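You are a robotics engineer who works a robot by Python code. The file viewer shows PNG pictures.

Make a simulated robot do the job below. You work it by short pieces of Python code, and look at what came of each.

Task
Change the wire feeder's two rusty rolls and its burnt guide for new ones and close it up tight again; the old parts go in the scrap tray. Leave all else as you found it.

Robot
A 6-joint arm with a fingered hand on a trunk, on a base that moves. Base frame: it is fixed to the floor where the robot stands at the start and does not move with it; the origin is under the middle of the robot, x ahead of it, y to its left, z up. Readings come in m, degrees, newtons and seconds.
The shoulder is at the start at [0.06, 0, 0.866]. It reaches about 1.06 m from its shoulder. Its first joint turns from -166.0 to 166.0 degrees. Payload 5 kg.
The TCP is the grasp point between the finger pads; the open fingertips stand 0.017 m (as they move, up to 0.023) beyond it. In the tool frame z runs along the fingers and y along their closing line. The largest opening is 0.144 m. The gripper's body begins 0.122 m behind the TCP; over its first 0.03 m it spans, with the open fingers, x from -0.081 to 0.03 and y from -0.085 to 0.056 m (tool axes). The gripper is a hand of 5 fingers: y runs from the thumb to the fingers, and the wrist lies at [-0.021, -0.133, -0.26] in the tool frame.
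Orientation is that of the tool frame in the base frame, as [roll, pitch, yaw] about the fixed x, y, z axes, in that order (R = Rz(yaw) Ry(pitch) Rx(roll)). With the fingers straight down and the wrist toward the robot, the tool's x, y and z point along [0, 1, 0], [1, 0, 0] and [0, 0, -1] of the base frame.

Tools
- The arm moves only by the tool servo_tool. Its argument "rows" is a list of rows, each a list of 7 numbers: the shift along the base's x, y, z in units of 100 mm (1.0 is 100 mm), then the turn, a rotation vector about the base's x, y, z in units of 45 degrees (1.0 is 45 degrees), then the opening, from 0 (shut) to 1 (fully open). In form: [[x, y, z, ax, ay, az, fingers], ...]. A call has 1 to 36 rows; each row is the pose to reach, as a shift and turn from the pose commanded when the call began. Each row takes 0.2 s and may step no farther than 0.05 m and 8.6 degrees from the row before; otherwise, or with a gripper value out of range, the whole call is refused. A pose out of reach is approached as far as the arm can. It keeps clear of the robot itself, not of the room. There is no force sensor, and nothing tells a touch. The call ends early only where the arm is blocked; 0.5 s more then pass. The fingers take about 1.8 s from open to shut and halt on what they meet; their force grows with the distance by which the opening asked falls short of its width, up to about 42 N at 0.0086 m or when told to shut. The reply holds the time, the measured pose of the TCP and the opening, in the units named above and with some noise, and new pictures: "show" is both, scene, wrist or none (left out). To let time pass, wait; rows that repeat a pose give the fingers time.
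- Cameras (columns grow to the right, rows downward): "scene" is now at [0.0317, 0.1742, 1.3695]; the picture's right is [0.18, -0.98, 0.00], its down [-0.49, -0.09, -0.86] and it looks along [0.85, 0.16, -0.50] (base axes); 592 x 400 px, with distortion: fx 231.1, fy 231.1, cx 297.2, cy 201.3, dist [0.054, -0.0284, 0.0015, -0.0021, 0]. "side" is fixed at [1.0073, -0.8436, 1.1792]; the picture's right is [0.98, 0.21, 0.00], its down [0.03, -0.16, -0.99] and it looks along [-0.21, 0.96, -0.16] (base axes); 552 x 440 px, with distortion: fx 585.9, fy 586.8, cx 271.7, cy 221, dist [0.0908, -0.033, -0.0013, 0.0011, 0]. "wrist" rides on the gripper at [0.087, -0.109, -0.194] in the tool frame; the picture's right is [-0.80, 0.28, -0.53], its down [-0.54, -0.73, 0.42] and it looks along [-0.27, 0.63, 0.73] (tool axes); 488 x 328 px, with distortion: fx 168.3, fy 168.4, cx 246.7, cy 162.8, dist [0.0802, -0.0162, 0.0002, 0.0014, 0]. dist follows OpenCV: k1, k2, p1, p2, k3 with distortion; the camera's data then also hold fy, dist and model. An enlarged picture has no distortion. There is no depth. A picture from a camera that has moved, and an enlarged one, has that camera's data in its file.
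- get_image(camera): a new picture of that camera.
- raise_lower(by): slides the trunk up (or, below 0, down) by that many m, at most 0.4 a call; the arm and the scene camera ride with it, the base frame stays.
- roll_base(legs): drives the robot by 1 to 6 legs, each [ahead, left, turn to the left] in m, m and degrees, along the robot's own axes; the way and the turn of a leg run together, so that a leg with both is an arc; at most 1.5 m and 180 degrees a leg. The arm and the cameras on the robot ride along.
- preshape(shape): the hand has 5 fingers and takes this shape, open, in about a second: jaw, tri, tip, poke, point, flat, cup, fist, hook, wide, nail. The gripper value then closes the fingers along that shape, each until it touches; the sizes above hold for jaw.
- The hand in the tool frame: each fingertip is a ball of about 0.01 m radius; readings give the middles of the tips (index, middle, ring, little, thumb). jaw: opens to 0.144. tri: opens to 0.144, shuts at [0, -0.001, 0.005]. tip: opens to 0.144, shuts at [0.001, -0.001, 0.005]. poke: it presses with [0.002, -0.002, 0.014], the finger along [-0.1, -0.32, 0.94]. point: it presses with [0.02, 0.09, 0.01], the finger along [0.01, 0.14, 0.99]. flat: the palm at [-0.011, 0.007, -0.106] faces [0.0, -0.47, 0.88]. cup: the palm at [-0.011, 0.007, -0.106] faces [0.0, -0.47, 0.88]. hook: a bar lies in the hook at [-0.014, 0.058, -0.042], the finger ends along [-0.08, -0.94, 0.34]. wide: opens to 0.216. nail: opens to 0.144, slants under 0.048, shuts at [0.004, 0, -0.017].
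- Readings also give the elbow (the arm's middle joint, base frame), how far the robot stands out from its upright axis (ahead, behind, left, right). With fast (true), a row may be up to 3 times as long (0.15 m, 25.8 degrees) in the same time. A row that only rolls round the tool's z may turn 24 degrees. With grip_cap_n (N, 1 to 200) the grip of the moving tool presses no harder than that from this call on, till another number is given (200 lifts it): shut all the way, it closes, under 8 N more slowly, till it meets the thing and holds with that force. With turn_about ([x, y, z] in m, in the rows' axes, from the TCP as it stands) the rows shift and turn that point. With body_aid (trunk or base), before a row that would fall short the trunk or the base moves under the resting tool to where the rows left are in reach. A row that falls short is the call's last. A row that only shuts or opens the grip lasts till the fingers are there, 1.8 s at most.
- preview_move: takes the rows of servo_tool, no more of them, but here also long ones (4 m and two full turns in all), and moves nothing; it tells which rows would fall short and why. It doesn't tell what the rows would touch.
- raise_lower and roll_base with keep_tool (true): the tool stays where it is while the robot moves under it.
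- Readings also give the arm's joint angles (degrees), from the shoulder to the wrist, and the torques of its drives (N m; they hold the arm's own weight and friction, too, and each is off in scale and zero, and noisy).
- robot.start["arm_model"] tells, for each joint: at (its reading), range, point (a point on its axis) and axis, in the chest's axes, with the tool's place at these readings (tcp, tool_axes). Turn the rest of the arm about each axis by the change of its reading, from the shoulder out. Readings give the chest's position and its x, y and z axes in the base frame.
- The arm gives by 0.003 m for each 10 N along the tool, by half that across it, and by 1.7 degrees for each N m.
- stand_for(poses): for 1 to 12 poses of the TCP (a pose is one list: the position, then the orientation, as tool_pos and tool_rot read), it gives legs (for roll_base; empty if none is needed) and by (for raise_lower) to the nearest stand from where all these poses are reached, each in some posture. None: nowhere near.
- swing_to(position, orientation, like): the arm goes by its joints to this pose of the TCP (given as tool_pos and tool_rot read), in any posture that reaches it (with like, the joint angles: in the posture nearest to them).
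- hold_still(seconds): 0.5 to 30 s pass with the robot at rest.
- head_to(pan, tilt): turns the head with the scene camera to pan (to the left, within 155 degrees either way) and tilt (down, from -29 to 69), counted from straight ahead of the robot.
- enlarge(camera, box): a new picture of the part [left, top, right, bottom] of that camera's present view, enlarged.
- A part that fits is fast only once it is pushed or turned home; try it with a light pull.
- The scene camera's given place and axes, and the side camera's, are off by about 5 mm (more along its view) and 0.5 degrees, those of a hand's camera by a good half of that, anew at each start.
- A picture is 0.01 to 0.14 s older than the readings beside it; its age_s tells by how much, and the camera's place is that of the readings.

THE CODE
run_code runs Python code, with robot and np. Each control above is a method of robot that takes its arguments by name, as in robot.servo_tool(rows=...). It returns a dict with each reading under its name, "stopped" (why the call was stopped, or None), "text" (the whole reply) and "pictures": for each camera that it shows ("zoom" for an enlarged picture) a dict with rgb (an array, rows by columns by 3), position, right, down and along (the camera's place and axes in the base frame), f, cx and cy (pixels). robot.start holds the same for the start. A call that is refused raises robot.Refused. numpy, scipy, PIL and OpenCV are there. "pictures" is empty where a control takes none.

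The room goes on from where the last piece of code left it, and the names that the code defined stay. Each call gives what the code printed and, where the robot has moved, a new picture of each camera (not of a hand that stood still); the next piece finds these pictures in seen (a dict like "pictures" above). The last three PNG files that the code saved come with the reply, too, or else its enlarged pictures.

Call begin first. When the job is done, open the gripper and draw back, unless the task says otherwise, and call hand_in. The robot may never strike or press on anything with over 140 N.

Request:
begin()

```text
The code runs in /workdir/runs/start0.
clock: 0.0
tool_pos: [0.2614, 0.3722, 1.0148]
tool_rot: [-180.0, 0.1, 90.0]
grip_width: 0.1436
shape: jaw
fingertips: [[0.009, 0.0814, 0.0041], [-0.0163, 0.0819, 0.0067], [-0.0386, 0.0825, 0.0001], [-0.0615, 0.08, -0.0259], [0.0005, -0.0831, 0.0033]]
joint angles: [-78.9, -14.5, 0.0, 101.9, -68.5, 103.1, 47.3]
joint torques: [-0.44, -13.21, 0.44, -15.96, -2.7, -1.36, 0.19]
elbow: [0.0517, -0.0482, 1.2185]
trunk travel left (down, up): [-0.275, 0.315]
robot x, y, heading: [-0.0012, 0.0002, -0.1]
stands out: [0.37, 0.319, 0.478, 0.319]
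chest position: [-0.0008, 0.0009, 0.8649]
chest axes: [[1.0, 0.0, 0.0001], [0.0, 1.0, -0.0011], [-0.0001, 0.0011, 1.0]]
head pan, tilt: [10.4, 30.2]
at 0 s; pictures: scene, wrist, side
```

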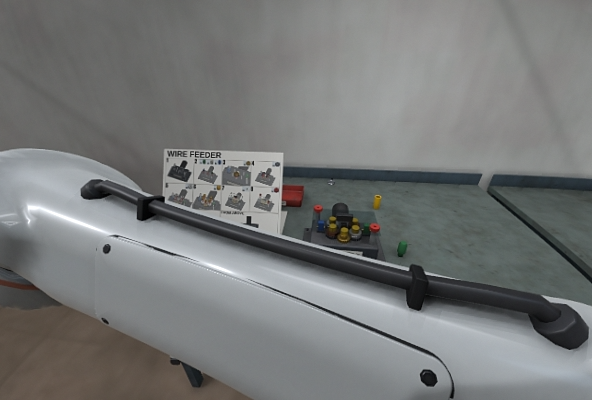

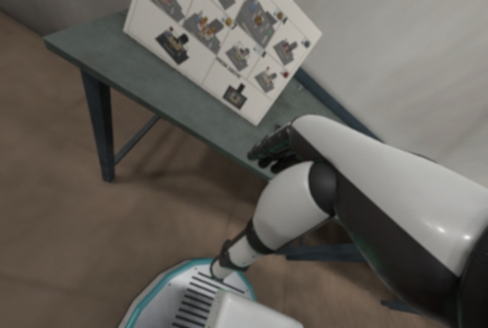

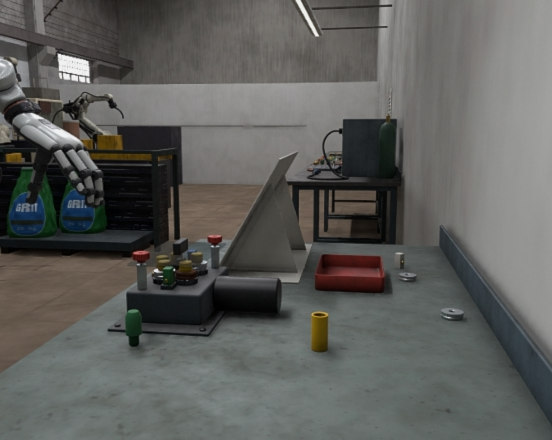

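```python
from PIL import Image
import cv2
print(robot.start.keys())
print(robot.start['arm_model'])
def save(p,name):
    Image.fromarray(p['rgb']).save(name)
r=robot.enlarge(camera='scene',box=[160,140,290,240]); save(r['pictures']['zoom'],'a.png'); print(r['pictures']['zoom']['rgb'].shape, r['text'])
r=robot.enlarge(camera='scene',box=[290,180,420,270]); save(r['pictures']['zoom'],'b.png')
r=robot.enlarge(camera='side',box=[100,220,300,360]); save(r['pictures']['zoom'],'c.png')
```

```text
dict_keys(['stopped', 'text', 'clock', 'tool_pos', 'tool_rot', 'grip_width', 'shape', 'fingertips', 'joint angles', 'joint torques', 'elbow', 'trunk travel left (down, up)', 'robot x, y, heading', 'stands out', 'chest position', 'chest axes', 'head pan, tilt', 'pictures', 'arm_model'])
{'at': [-78.9, -14.5, 0.0, 101.92, -68.51, 103.14, 47.32], 'range': [[-164.0, 164.0], [-84.0, 118.0], [0.0, 0.0], [2.0, 147.0], [-164.0, 164.0], [-164.0, 164.0], [-172.0, 172.0]], 'point': [[0.0601, -0.0008, -0.1714], [0.0601, -0.001, 0.0002], [0.055, -0.0272, 0.1029], [0.0504, -0.0511, 0.3524], [0.0753, 0.0758, 0.3976], [0.129, 0.3493, 0.4105], [0.1711, 0.3493, 0.3546]], 'axis': [[-0.0001, 0.0011, -1.0], [-0.9813, 0.1926, 0.0003], [0.0, 0.0, 0.0], [-0.9813, 0.1926, 0.0003], [0.1924, 0.9802, 0.0462], [-0.2081, 0.588, -0.7817], [0.6011, 0.0009, -0.7992]], 'slides': [False, False, False, False, False, False, False], 'tcp': [0.2621, 0.3709, 0.1502], 'tool_axes': [[0.0, 1.0, 0.0012], [1.0, 0.0, -0.001], [-0.001, 0.0012, -1.0]]}
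(399, 592, 3) 4.00 times; it has an f, cx and cy of its own
at 0 s; pictures: a.png, b.png, c.png
```

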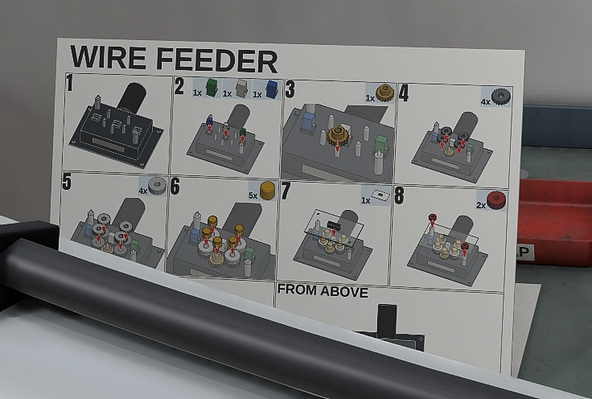

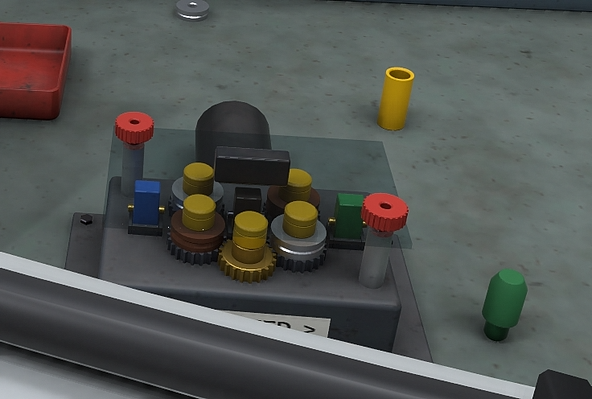

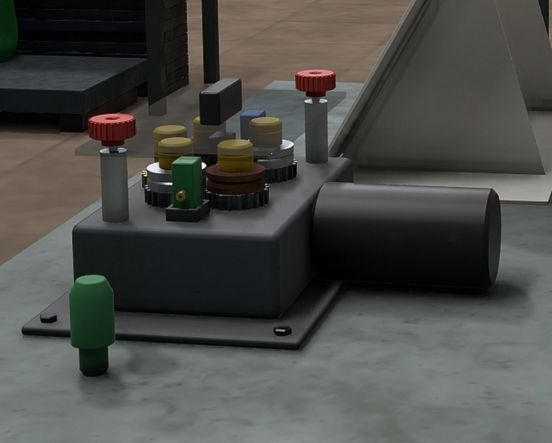

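```python
def zoom(cam,box,name=None,scale=1):
    r=robot.enlarge(camera=cam,box=[float(b) for b in box]); p=r['pictures']['zoom']
    if name:
        im=Image.fromarray(p['rgb'])
        if scale!=1: im=im.resize((int(im.width*scale),int(im.height*scale)),Image.LANCZOS)
        im.save(name)
    return p
zoom('scene',[165,155,230,200],'a.png',2)
zoom('scene',[220,155,285,200],'b.png',2)
zoom('scene',[195,180,285,240],'c.png',2)
```

```text
at 0 s; pictures: a.png, b.png, c.png
```

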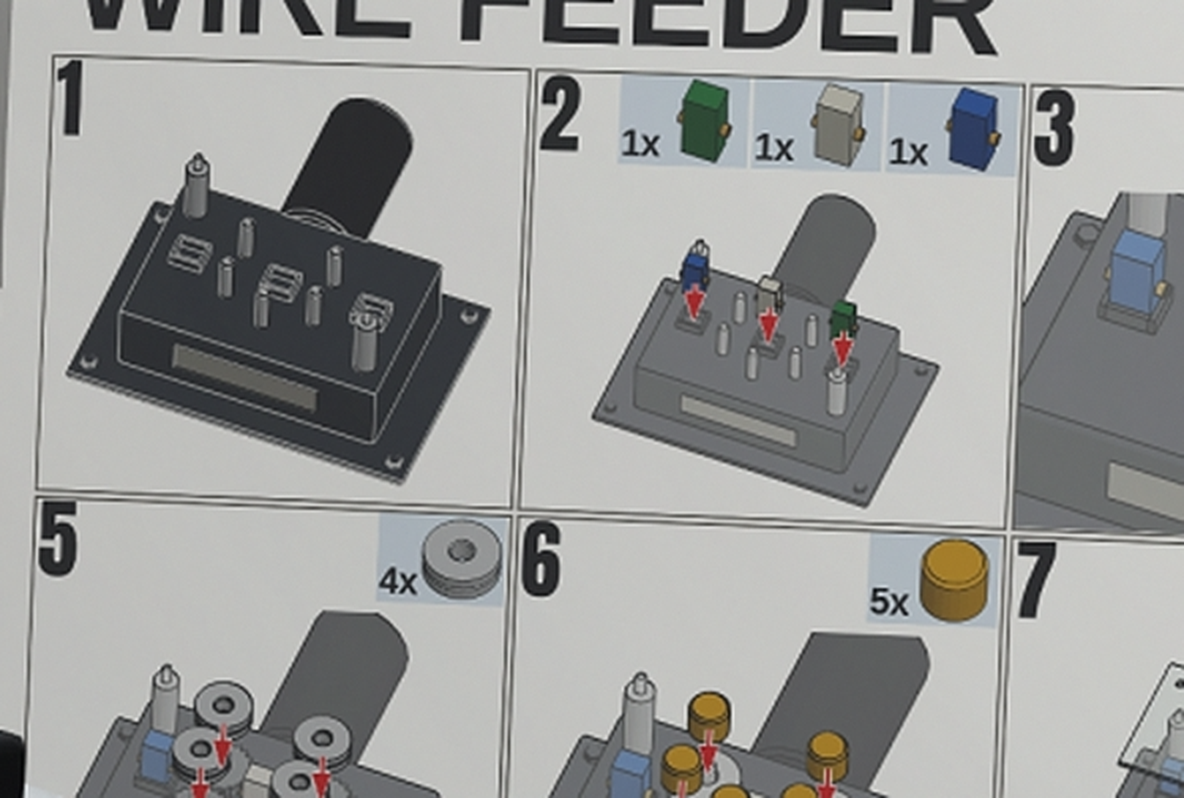

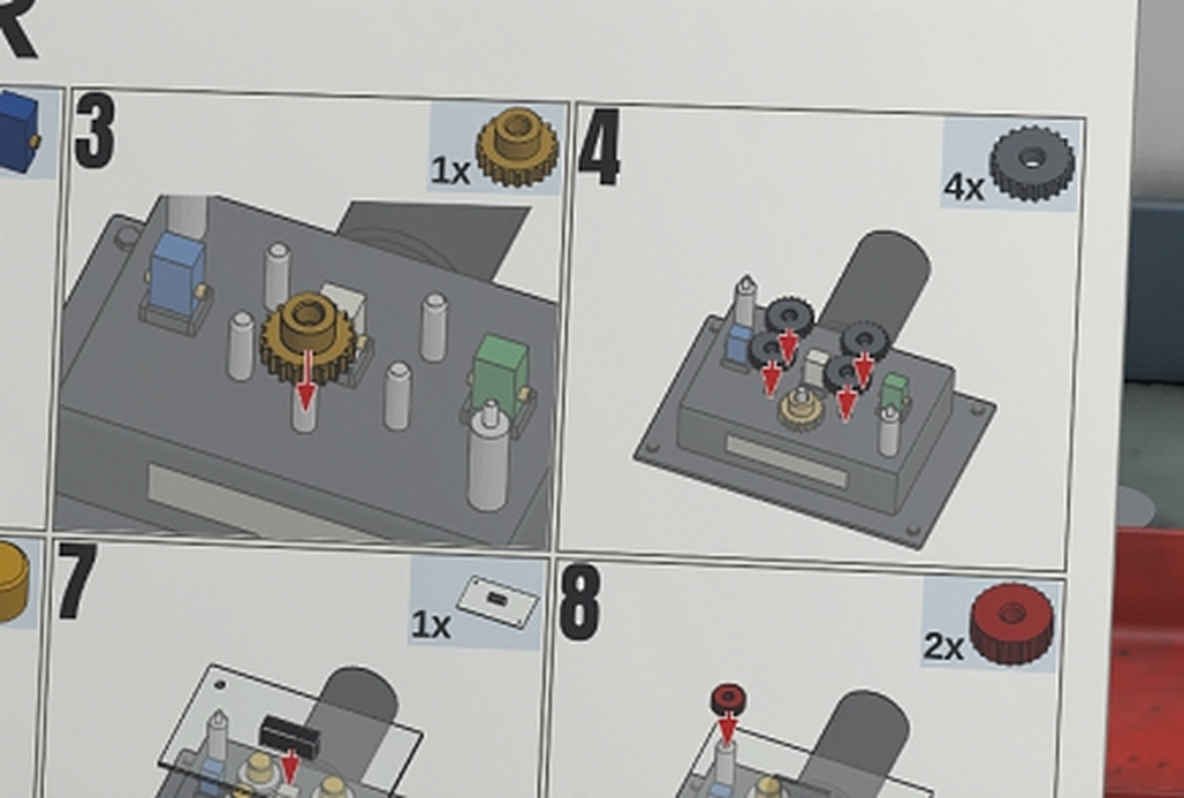

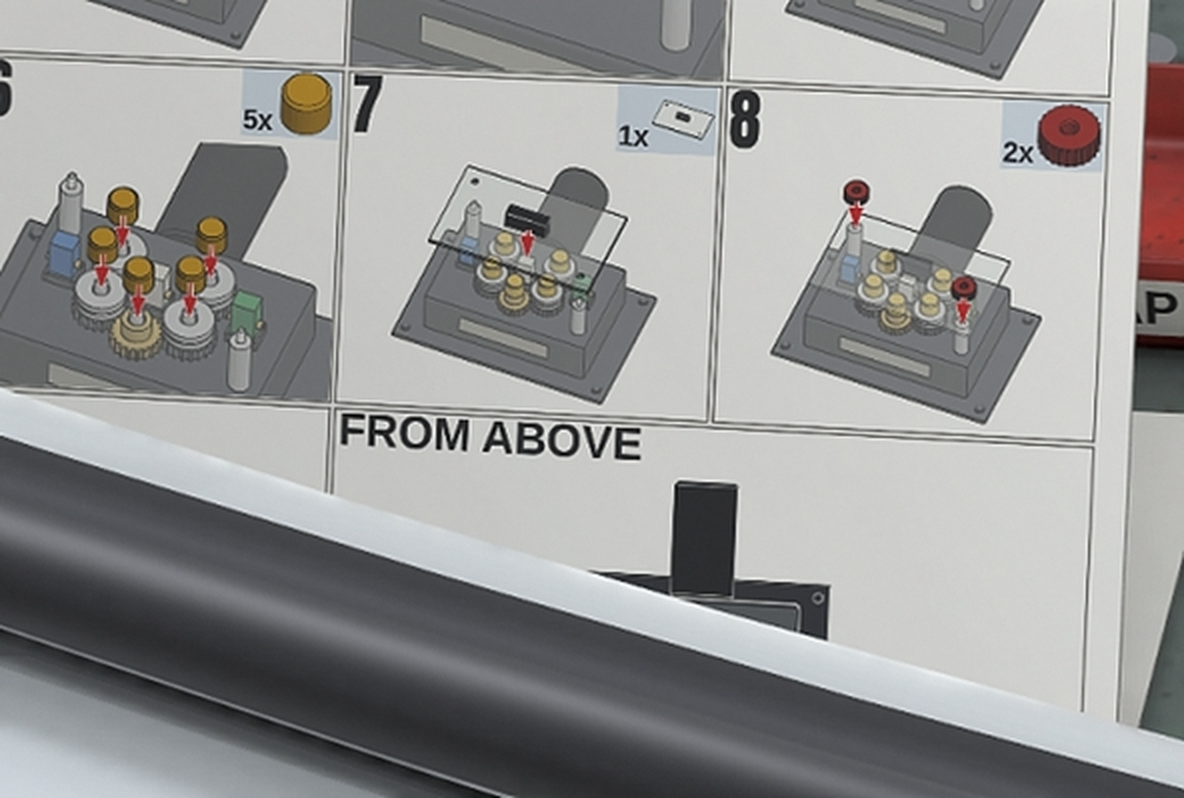

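```python
zoom('side',[380,240,480,330],'a.png',2)
zoom('side',[115,225,235,320],'b.png',2)
zoom('scene',[305,190,390,255],'c.png',2)
for k,v in robot.start['pictures'].items(): print(k,{a:b for a,b in v.items() if a!='rgb'})
```

```text
scene {'position': array([0.0317, 0.1742, 1.3695]), 'right': array([ 0.1803, -0.9836,  0.0011]), 'down': array([-0.4941, -0.0916, -0.8646]), 'along': array([ 0.8505,  0.1554, -0.5025]), 'f': 231.1, 'cx': 297.2, 'cy': 201.3, 'fy': 231.1, 'dist': array([ 0.054 , -0.0284,  0.0015, -0.0021,  0.    ]), 'model': 'radial', 'age_s': 0.114}
wrist {'position': array([0.1526, 0.4605, 1.2091]), 'right': array([ 0.2847, -0.7954,  0.5351]), 'down': array([-0.7258, -0.5436, -0.4217]), 'along': array([ 0.6263, -0.2683, -0.732 ]), 'f': 168.3, 'cx': 246.7, 'cy': 162.8, 'fy': 168.4, 'dist': array([ 0.0802, -0.0162,  0.0002,  0.0014,  0.    ]), 'model': 'radial', 'age_s': 0.092}
side {'position': array([ 1.0073, -0.8436,  1.1792]), 'right': array([0.9771, 0.2129, 0.    ]), 'down': array([ 0.0338, -0.1553, -0.9873]), 'along': array([-0.2101,  0.9647, -0.1589]), 'f': 585.9, 'cx': 271.7, 'cy': 221.0, 'fy': 586.8, 'dist': array([ 0.0908, -0.033 , -0.0013,  0.0011,  0.    ]), 'model': 'radial', 'age_s': 0.098}
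at 0 s; pictures: a.png, b.png, c.png
```

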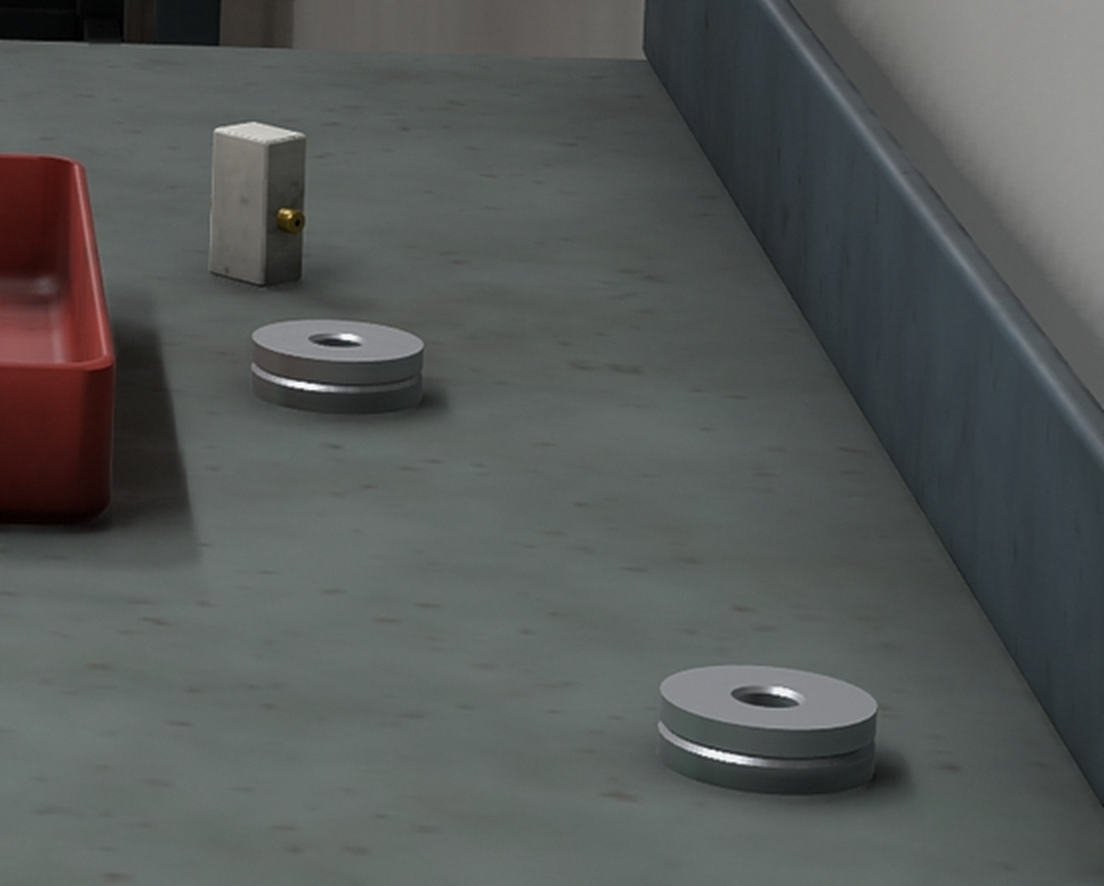

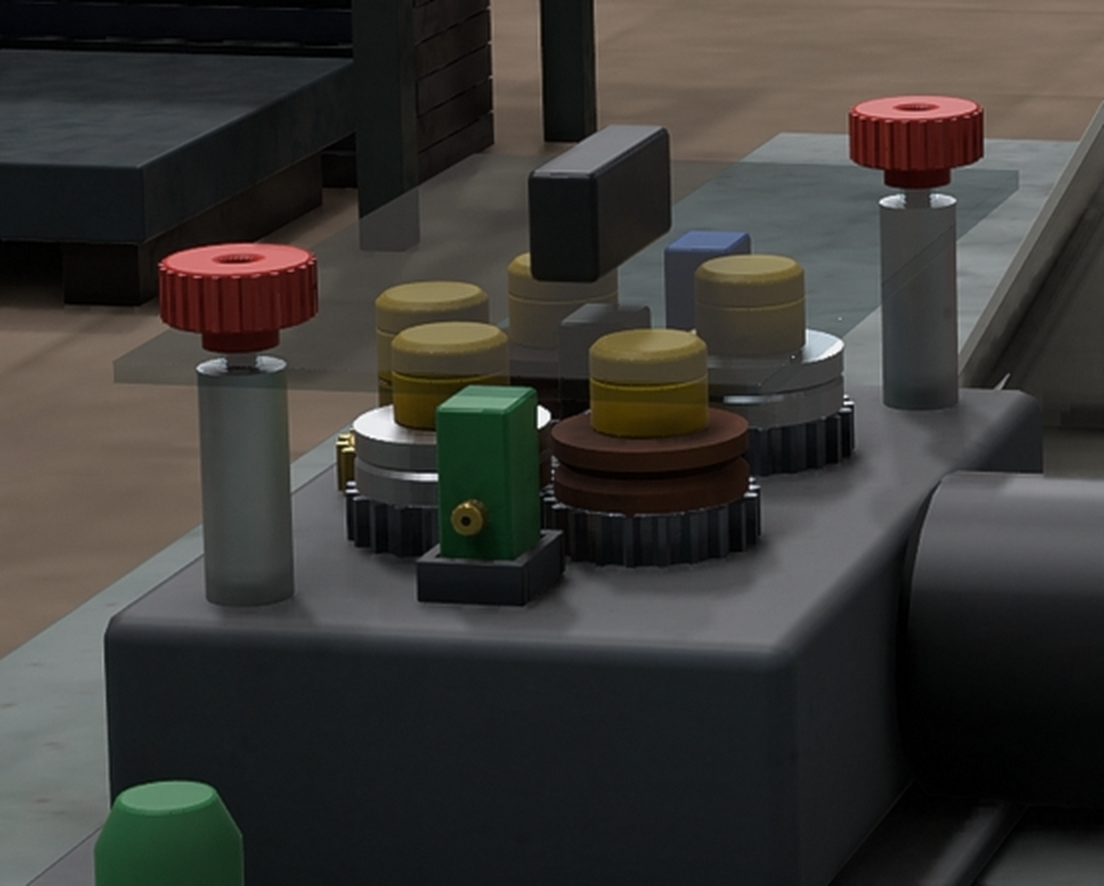

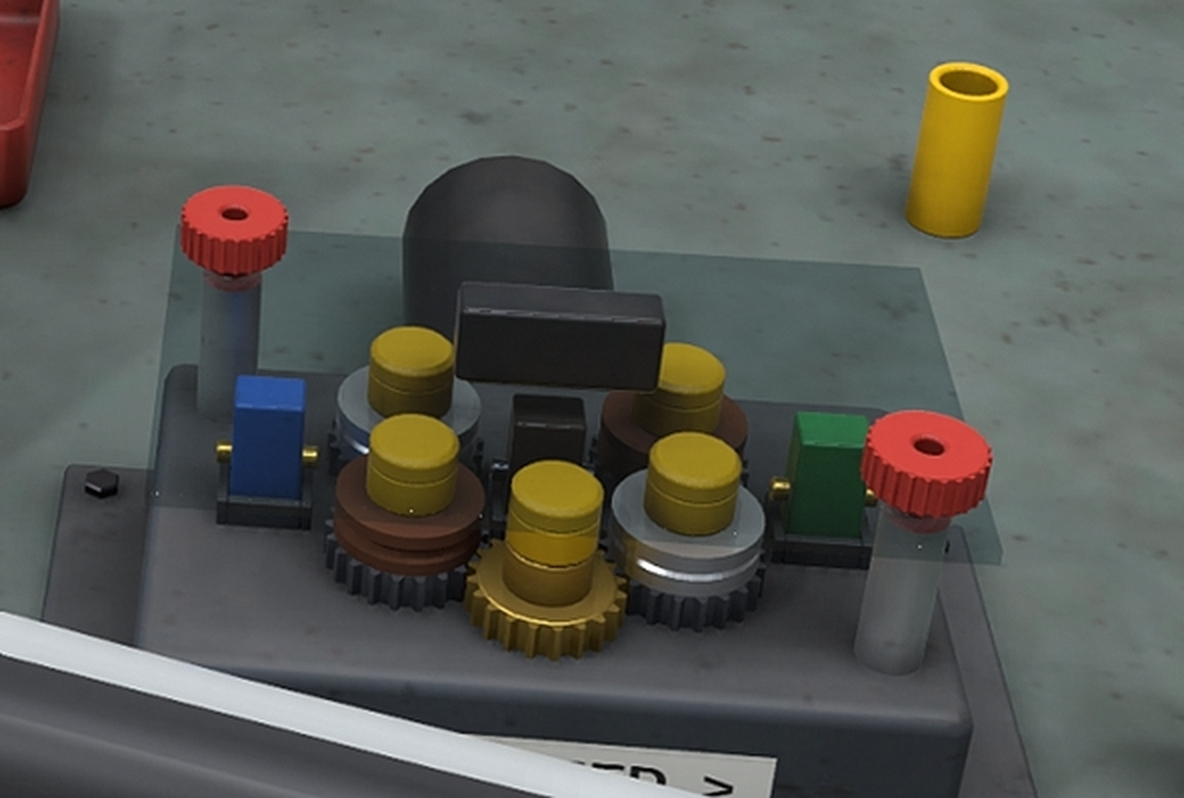

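```python
from scipy.spatial.transform import Rotation as Rot
np.set_printoptions(precision=4,suppress=True,linewidth=160)
def ray(p,u,v,scale=1):
    u=(u+0.5)/scale-0.5; v=(v+0.5)/scale-0.5
    fy=p.get('fy',p['f'])
    if 'dist' in p and p['dist'] is not None and np.any(p['dist']):
        K=np.array([[p['f'],0,p['cx']],[0,fy,p['cy']],[0,0,1.]])
        x,y=cv2.undistortPoints(np.array([[[u,v]]],float),K,np.array(p['dist'],float))[0,0]
    else:
        x=(u-p['cx'])/p['f']; y=(v-p['cy'])/fy
    d=np.array(p['along'])+x*np.array(p['right'])+y*np.array(p['down'])
    return np.array(p['position'],float),d/np.linalg.norm(d)
def proj(p,X,scale=1):
    X=np.atleast_2d(np.array(X,float))-p['position']
    c=np.stack([X@p['right'],X@p['down'],X@p['along']],1)
    fy=p.get('fy',p['f'])
    K=np.array([[p['f'],0,p['cx']],[0,fy,p['cy']],[0,0,1.]])
    d=np.array(p['dist'],float) if 'dist' in p and p['dist'] is not None else np.zeros(5)
    uv=cv2.projectPoints(c,np.zeros(3),np.zeros(3),K,d)[0][:,0]
    return (uv+0.5)*scale-0.5
def tri(*rays):
    A=np.zeros((3,3));b=np.zeros(3)
    for o,d in rays:
        M=np.eye(3)-np.outer(d,d);A+=M;b+=M@o
    X=np.linalg.solve(A,b)
    return X,[round(float(np.linalg.norm(np.cross(X-o,d))),4) for o,d in rays]
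def onz(r,z):
    o,d=r; return o+d*(z-o[2])/d[2]
sa=zoom('side',[380,240,480,330]);sb=zoom('side',[115,225,235,320]);sc=zoom('scene',[305,190,390,255])
print({a:b for a,b in sc.items() if a!='rgb'})
pts={'nutR':((238,258),(928,446)),'nutL':((916,106),(234,212)),'capBR':((648,341),(684,365)),'capFR':((450,334),(695,455)),'capBL':((750,265),(412,346)),'capC':((432,291),(557,483)),'handle':((600,150),(562,301)),'green':((488,396),(832,428))}
for k,(a,b) in pts.items(): print(k,*tri(ray(sb,*a,2),ray(sc,*b,2)))
S=robot.start['pictures']
print('tube',tri(ray(S['side'],319.5,314),ray(sc,968,80,2)), tri(ray(S['side'],320,348),ray(sc,945,215,2)))
print('roll1',tri(ray(sa,767,696,2),ray(S['scene'],331,181.5)))
```

```text
{'position': array([0.0317, 0.1742, 1.3695]), 'right': array([ 0.1803, -0.9836,  0.0011]), 'down': array([-0.4941, -0.0916, -0.8646]), 'along': array([ 0.8505,  0.1554, -0.5025]), 'f': 1422.3, 'cx': -12.2, 'cy': 69.3, 'age_s': 0.114}
nutR [0.5923 0.0514 0.9748] [0.005, 0.005]
nutL [0.6657 0.2203 0.975 ] [0.0046, 0.0046]
capBR [0.651 0.102 0.951] [0.005, 0.005]
capFR [0.6122 0.1004 0.9508] [0.0052, 0.0052]
capBL [0.6468 0.1709 0.951 ] [0.0051, 0.0051]
capC [0.5946 0.1335 0.9511] [0.0051, 0.0051]
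handle [0.6291 0.1358 0.9805] [0.0051, 0.0051]
green [0.6338 0.0659 0.9481] [0.0052, 0.0052]
tube (array([ 0.9004, -0.0029,  0.9079]), [0.0058, 0.0058]) (array([ 0.9018, -0.0046,  0.8553]), [0.0053, 0.0053])
roll1 (array([1.1047, 0.1958, 0.8645]), [0.0047, 0.0047])
at 0 s; pictures: 011_zoom.png, 012_zoom.png, 013_zoom.png
```

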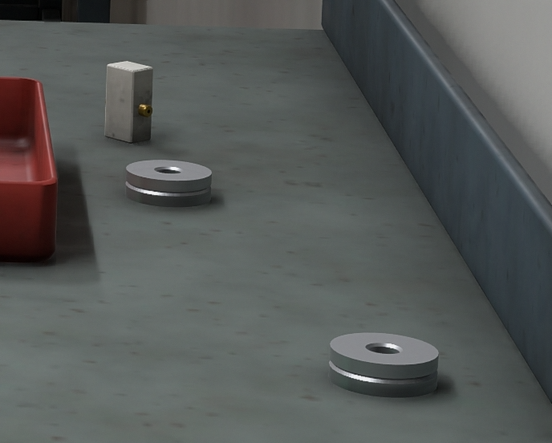

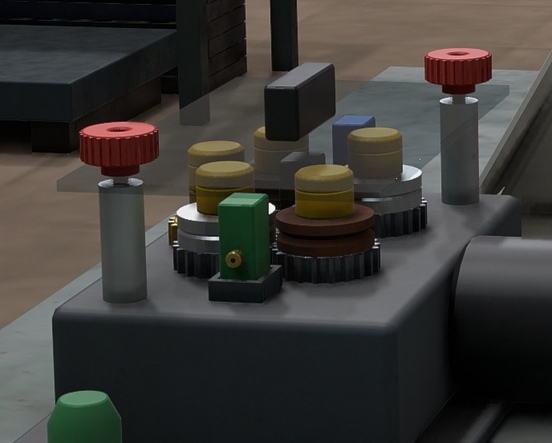

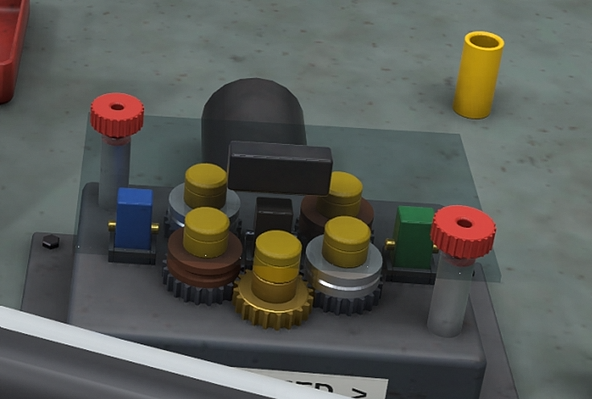

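```python
r=robot.raise_lower(by=0.25); print(r['text'])
r=robot.head_to(pan=15,tilt=45); print(r['text'])
```

```text
clock: 3.6
tool_pos: [0.2624, 0.3738, 1.2651]
tool_rot: [-180.0, 0.1, 90.0]
grip_width: 0.1436
shape: jaw
fingertips: [[0.009, 0.0814, 0.0041], [-0.0163, 0.0819, 0.0067], [-0.0386, 0.0825, 0.0001], [-0.0615, 0.08, -0.0259], [0.0005, -0.0831, 0.0033]]
joint angles: [-79.0, -14.5, 0.0, 101.8, -68.7, 103.4, 47.2]
joint torques: [-0.77, -12.56, -0.05, -15.73, -2.73, -1.33, 0.2]
elbow: [0.0493, -0.0495, 1.4691]
trunk travel left (down, up): [-0.525, 0.065]
robot x, y, heading: [-0.0012, 0.0002, -0.1]
stands out: [0.369, 0.319, 0.479, 0.319]
chest position: [-0.0004, 0.002, 1.1147]
chest axes: [[1.0, 0.0, 0.0001], [0.0, 1.0, -0.0011], [-0.0001, 0.0011, 1.0]]
head pan, tilt: [10.4, 30.2]
clock: 4.7
tool_pos: [0.2625, 0.3738, 1.2654]
tool_rot: [-180.0, 0.1, 90.0]
grip_width: 0.1436
shape: jaw
fingertips: [[0.009, 0.0814, 0.0041], [-0.0163, 0.0819, 0.0067], [-0.0386, 0.0825, 0.0001], [-0.0615, 0.08, -0.0259], [0.0005, -0.0831, 0.0033]]
joint angles: [-79.0, -14.4, 0.0, 101.7, -68.7, 103.4, 47.1]
joint torques: [-0.66, -12.9, 0.15, -16.05, -2.72, -1.45, 0.23]
elbow: [0.0493, -0.0495, 1.4691]
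trunk travel left (down, up): [-0.525, 0.065]
robot x, y, heading: [-0.0012, 0.0002, -0.1]
stands out: [0.369, 0.319, 0.479, 0.319]
chest position: [-0.0004, 0.002, 1.1148]
chest axes: [[1.0, 0.0, 0.0001], [0.0, 1.0, -0.0011], [-0.0001, 0.0011, 1.0]]
head pan, tilt: [15.0, 44.9]
at 5 s; pictures: scene, wrist, side
```

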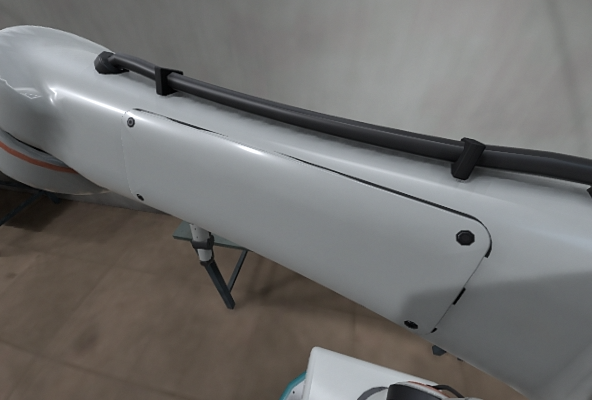

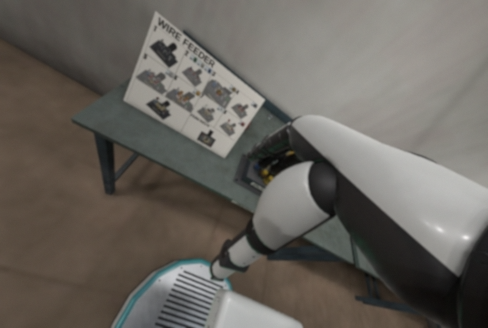

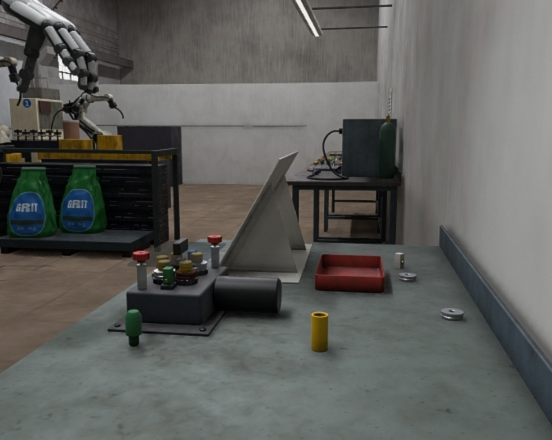

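```python
AM=robot.start['arm_model']
q0=np.array(AM['at']);PT=np.array(AM['point']);AX=np.array(AM['axis']);TCP0=np.array(AM['tcp']);R0=np.array(AM['tool_axes']).T
RNG=np.array(AM['range'])
def fk(q,allp=False):
    R=np.eye(3);t=np.zeros(3);ps=[]
    for i in range(7):
        ps.append(R@PT[i]+t)
        if i==2: continue
        a=AX[i]/np.linalg.norm(AX[i])
        Ri=Rot.from_rotvec(a*np.radians(q[i]-q0[i])).as_matrix()
        t=t+R@(PT[i]-Ri@PT[i]);R=R@Ri
    if allp: return R@TCP0+t,R@R0,np.array(ps)
    return R@TCP0+t,R@R0
from scipy.optimize import least_squares
IDX=[0,1,3,4,5,6]
def ik(p,R,qi):
    def f(x):
        q=np.zeros(7);q[IDX]=x
        pp,RR=fk(q)
        return np.r_[(pp-p),0.3*Rot.from_matrix(RR@R.T).as_rotvec()]
    s=least_squares(f,np.clip(np.array(qi,float)[IDX],RNG[IDX,0]+.01,RNG[IDX,1]-.01),bounds=(RNG[IDX,0],RNG[IDX,1]),x_scale=50)
    q=np.zeros(7);q[IDX]=s.x
    return q,np.linalg.norm(s.fun)
def Rdown(yaw): return Rot.from_euler('xyz',[180,0,yaw],degrees=True).as_matrix()
def iks(p,R,n=30):
    out=[];rs=np.random.RandomState(0)
    for i in range(n):
        q,e=ik(p,R,rs.uniform(RNG[:,0],RNG[:,1]+1e-9))
        if e<1e-3 and not any(np.abs(q-o).max()<2 for o in out): out.append(q)
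    return out
chest=np.array([0,0,1.115])
for yaw in [0,45,90,135,180,225,270]:
    print('yaw',yaw)
    for q in iks(np.array([0.63,0.135,0.96])-chest,Rdown(yaw),16):
        print('  ',q.round(0),(fk(q,True)[2][[3,5]]+chest).round(2).tolist())
```

```text
yaw 0
   [-26.  35.   0.  84. -63.  97.  98.] [[0.27, 0.1, 1.38], [0.61, 0.27, 1.22]]
yaw 45
   [-25.  20.   0. 107. -63.  58.  85.] [[0.2, 0.06, 1.43], [0.52, 0.21, 1.22]]
   [-25.  20.   0. 107. 148. -58. -64.] [[0.2, 0.06, 1.43], [0.52, 0.21, 1.22]]
yaw 90
   [-15.  12.   0. 118. -38.  19.  39.] [[0.17, 0.03, 1.45], [0.5, 0.11, 1.22]]
yaw 135
   [ -3.  17.   0. 110.  39.  38. -89.] [[0.2, 0.01, 1.44], [0.55, 0.03, 1.22]]
   [  -3.   17.    0.  110. -122.  -38.  110.] [[0.2, 0.01, 1.44], [0.55, 0.03, 1.22]]
yaw 180
   [  -0.   32.    0.   89.   19.   78. -131.] [[0.28, -0.0, 1.4], [0.65, 0.0, 1.22]]
   [  -0.   32.    0.   89. -117.  -78.   92.] [[0.28, -0.0, 1.4], [0.65, 0.0, 1.22]]
yaw 225
   [  -5.   47.    0.   64. -114. -116.   84.] [[0.34, 0.02, 1.33], [0.74, 0.06, 1.22]]
yaw 270
   [-13.  55.   0.  49. -50. 146. 135.] [[0.37, 0.07, 1.28], [0.76, 0.16, 1.22]]
   [ -13.   55.    0.   49. -113. -146.   72.] [[0.37, 0.07, 1.28], [0.76, 0.16, 1.22]]
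at 5 s; pictures: none, as the robot has not moved
```

```python
last=r
def Rof(r): return Rot.from_euler('xyz',r['tool_rot'],degrees=True).as_matrix()
CMD={'p':np.array(r['tool_pos']),'R':Rof(r),'g':1.0}
def sync(r):
    global last
    last=r; CMD['p']=np.array(r['tool_pos']);CMD['R']=Rof(r)
def brief(r):
    print('t',r['clock'],'pos',np.array(r['tool_pos']),'rot',r['tool_rot'],'w',r['grip_width'],'q',r['joint angles'],'stop',r['stopped'])
def mkrows(wps,step=0.03,astep=6.0):
    # wps: list of (p,R,g[,n])
    rows=[];p,R,g=CMD['p'],CMD['R'],CMD['g']
    for w in wps:
        p1=p if w[0] is None else np.array(w[0],float);R1=R if w[1] is None else w[1];g1=g if w[2] is None else w[2]
        rv=Rot.from_matrix(R1@R.T).as_rotvec()
        n=max(1,int(np.ceil(np.linalg.norm(p1-p)/step-1e-9)),int(np.ceil(np.degrees(np.linalg.norm(rv))/astep-1e-9)))
        if len(w)>3: n=max(n,w[3])
        for i in range(1,n+1):
            s=i/n
            rows.append((p+(p1-p)*s,Rot.from_rotvec(rv*s).as_matrix()@R,g+(g1-g)*s))
        p,R,g=p1,R1,g1
    return rows
def rel(rows):
    return [[float(x) for x in np.r_[(p-CMD['p'])/0.1,Rot.from_matrix(R@CMD['R'].T).as_rotvec()/np.radians(45),np.clip(g,0,1)]] for p,R,g in rows]
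def run(rows,quiet=False,**kw):
    global last
    for i in range(0,len(rows),36):
        ch=rows[i:i+36]
        r=robot.servo_tool(rows=rel(ch),**kw); last=r
        if r['stopped']:
            print('STOPPED',r['text']); sync(r); CMD['g']=ch[-1][2]; raise RuntimeError('stopped')
        CMD['p'],CMD['R'],CMD['g']=ch[-1]
    if not quiet: brief(r)
    return r
def go(p=None,R=None,g=None,step=0.03,astep=6.0,n=1,quiet=False,**kw):
    return run(mkrows([(p,R,g,n)],step,astep),quiet=quiet,**kw)
def prev(wps):
    rows=mkrows(wps,10,40)
    print(robot.preview_move(rows=rel(rows))['text'])
prev([([0.45,0.1,1.27],None,None),([0.45,-0.3,1.27],None,None)])
```

```text
every row is in reach
fingertips at the last pose, as now bent (base frame): [[0.53, -0.293, 1.265], [0.531, -0.318, 1.264], [0.532, -0.341, 1.27], [0.529, -0.363, 1.296], [0.366, -0.302, 1.267]]
at 5 s; pictures: scene, wrist, side
```

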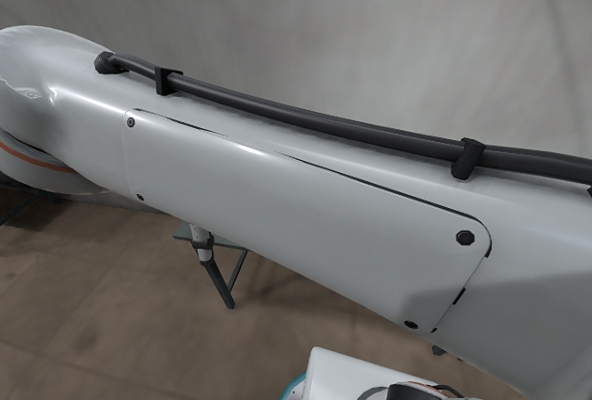

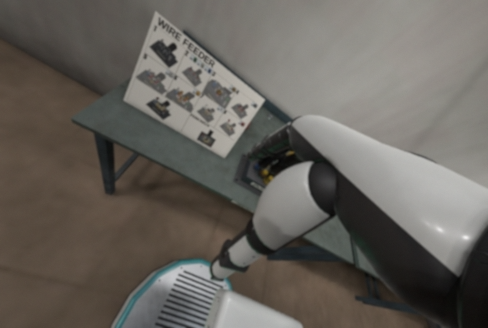

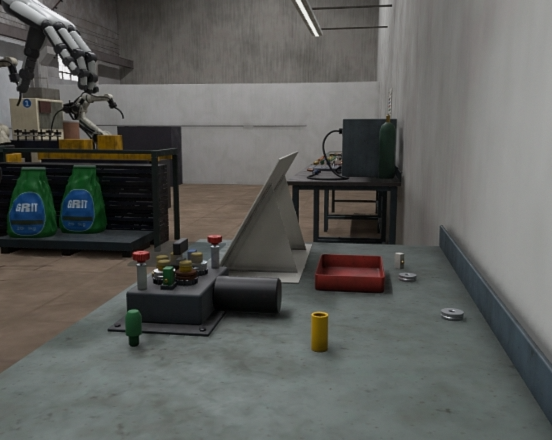

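```python
r=run(mkrows([([0.5,0.1,1.27],None,None),([0.55,-0.25,1.2],None,None)]))
r=robot.head_to(pan=10,tilt=45)
```

```text
t 11.0 pos [ 0.5478 -0.2519  1.2001] rot [-180.0, 0.1, 90.0] w 0.1436 q [37.5, -0.6, 0.0, 97.1, 8.6, 65.1, -64.9] stop None
at 12 s; pictures: scene, wrist, side
```

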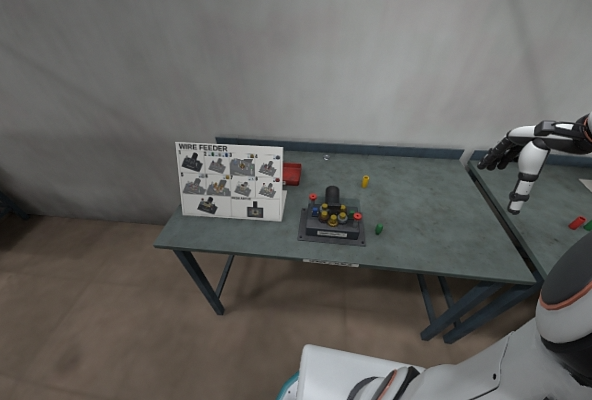

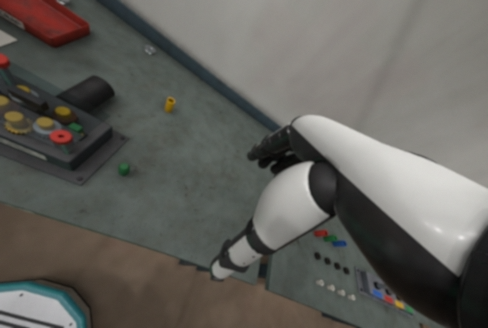

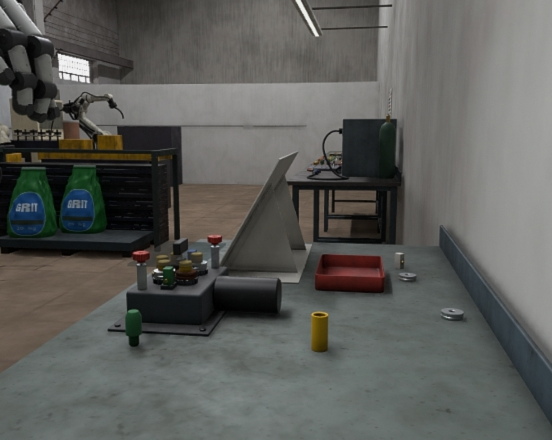

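```python
A=zoom('scene',[290,180,390,275],'a.png',2)
B=zoom('scene',[170,135,310,230],'b.png',2)
C=zoom('scene',[225,190,290,228],'c.png',2)
print({a:b for a,b in A.items() if a!='rgb'})
```

```text
{'position': array([0.0235, 0.1699, 1.5955]), 'right': array([ 0.1728, -0.985 , -0.0003]), 'down': array([-0.697 , -0.1221, -0.7066]), 'along': array([ 0.696 ,  0.1224, -0.7076]), 'f': 975.4, 'cx': 116.1, 'cy': 89.7, 'age_s': 0.09}
at 12 s; pictures: a.png, b.png, c.png
```

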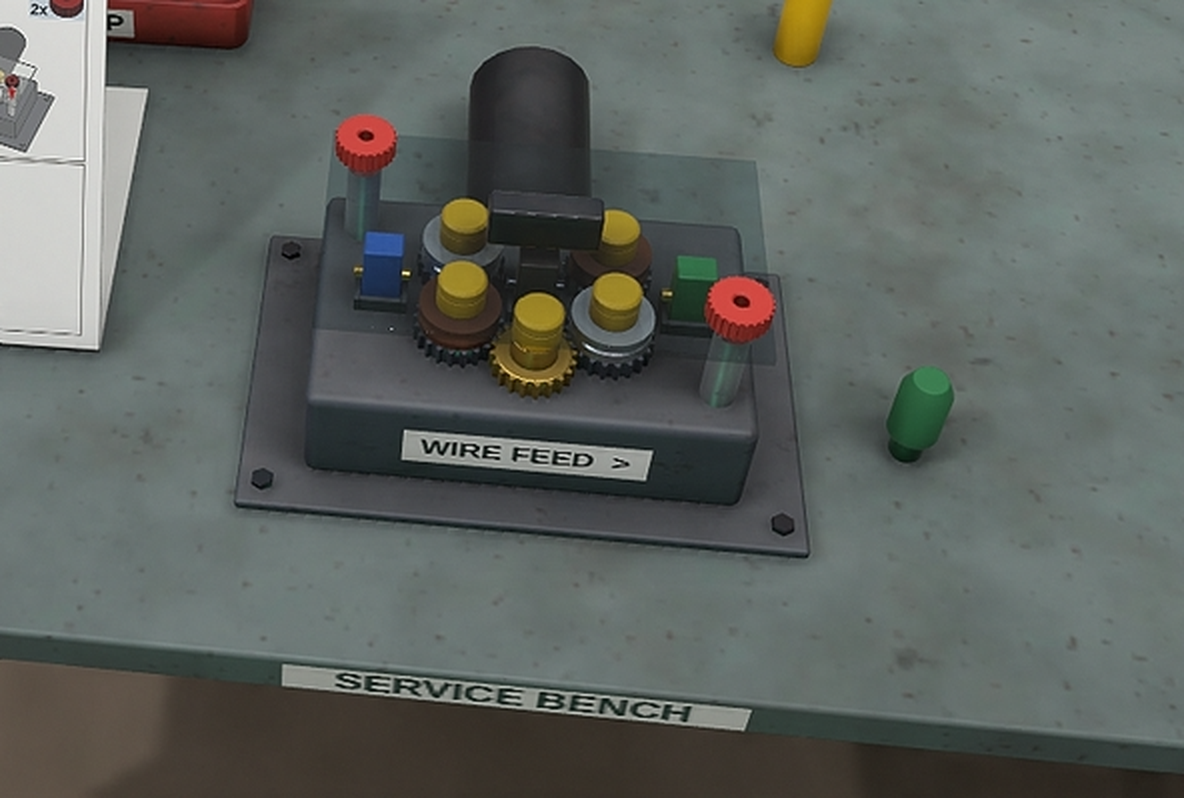

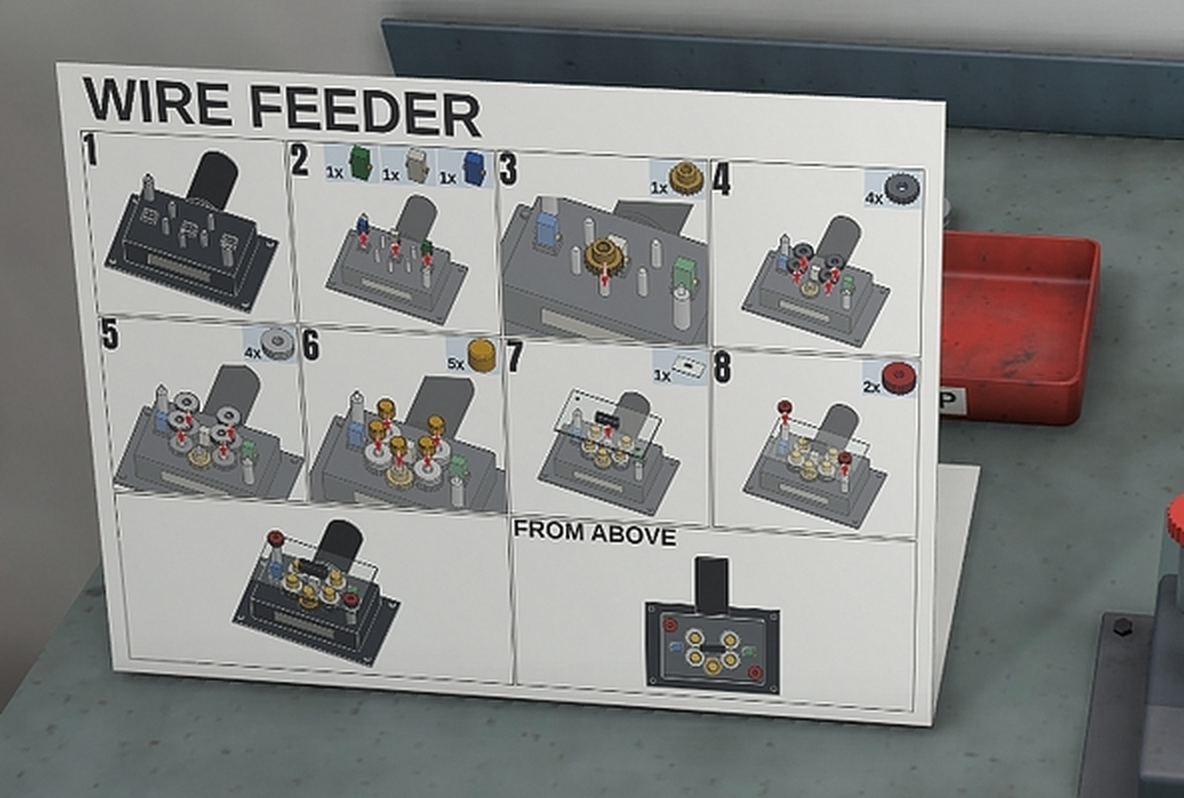

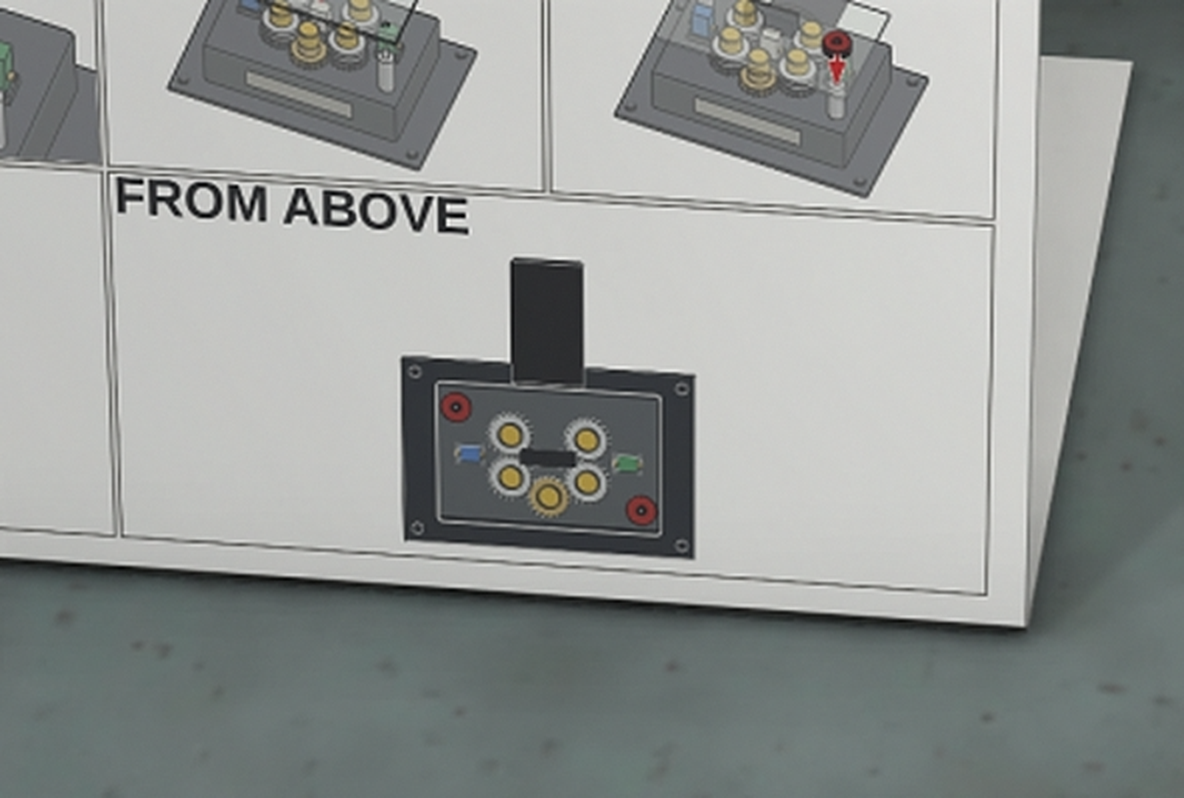

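```python
sn=robot.get_image(camera='scene')['pictures']['scene']; sd=robot.get_image(camera='side')['pictures']['side']
ZT=0.853
for k,uv in {'tableFL':(155,246),'tableFR':(536,283),'backL':(218,146),'backR':(462,160)}.items(): print(k,onz(ray(sn,*uv),ZT))
for k,uv in {'edge':(520,670),'plateFL':(235,505),'plateFR':(808,555),'plateBL':(272,237),'greenthing':(905,452)}.items(): print(k,onz(ray(A,*uv,2),ZT))
for k,uv in {'cardFL':(113,670),'cardFR':(932,725),'cardBR':(980,466),'trayFR':(1078,425)}.items(): print(k,onz(ray(B,*uv,2),ZT))
print('cardTR',tri(ray(B,945,101,2),ray(sd,281,158)),'cardTL',tri(ray(B,56,63,2),ray(sd,298,152)))
for k,uv in {'tray a':(316,290),'tray b':(383,293)}.items(): print(k,onz(ray(sd,*uv),ZT))
for k,uv in {'tray a':(315,276),'tray b':(384,277),'c':(322,255),'d':(381,256)}.items(): print(k,onz(ray(sd,*uv),ZT+0.03))
print('roll1',onz(ray(sa,767,696,2),ZT+.012),'roll2',onz(ray(sa,338,340,2),ZT+.012),'guide',onz(ray(sa,258,276,2),ZT))
print(onz(ray(sa,645,55,2),ZT),onz(ray(sa,1100,795,2),ZT))
```

```text
tableFL [0.4298 0.7814 0.853 ]
tableFR [ 0.5161 -0.547   0.853 ]
backL [1.1279 0.8378 0.853 ]
backR [ 1.2209 -0.5276  0.853 ]
edge [0.4818 0.1252 0.853 ]
plateFL [0.5453 0.2607 0.853 ]
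plateFR [0.563  0.0013 0.853 ]
plateBL [0.7158 0.2708 0.853 ]
greenthing [ 0.6298 -0.0457  0.853 ]
cardFL [0.5897 0.7624 0.853 ]
cardFR [0.6261 0.3429 0.853 ]
cardBR [0.817  0.3582 0.853 ]
trayFR [0.8612 0.3095 0.853 ]
cardTR (array([0.7674, 0.3554, 1.117 ]), [0.0028, 0.0028]) cardTL (array([0.7321, 0.7721, 1.1128]), [0.0042, 0.0042])
tray a [0.8502 0.2988 0.853 ]
tray b [0.9825 0.3069 0.853 ]
tray a [0.8484 0.2946 0.883 ]
tray b [0.9833 0.3171 0.883 ]
c [0.8368 0.4916 0.883 ]
d [0.9712 0.5107 0.883 ]
roll1 [1.1014 0.1793 0.865 ] roll2 [1.0304 0.4206 0.865 ] guide [1.0134 0.5273 0.853 ]
[1.1186 0.8175 0.853 ] [1.1566 0.1731 0.853 ]
at 12 s; pictures: none, as the robot has not moved
```

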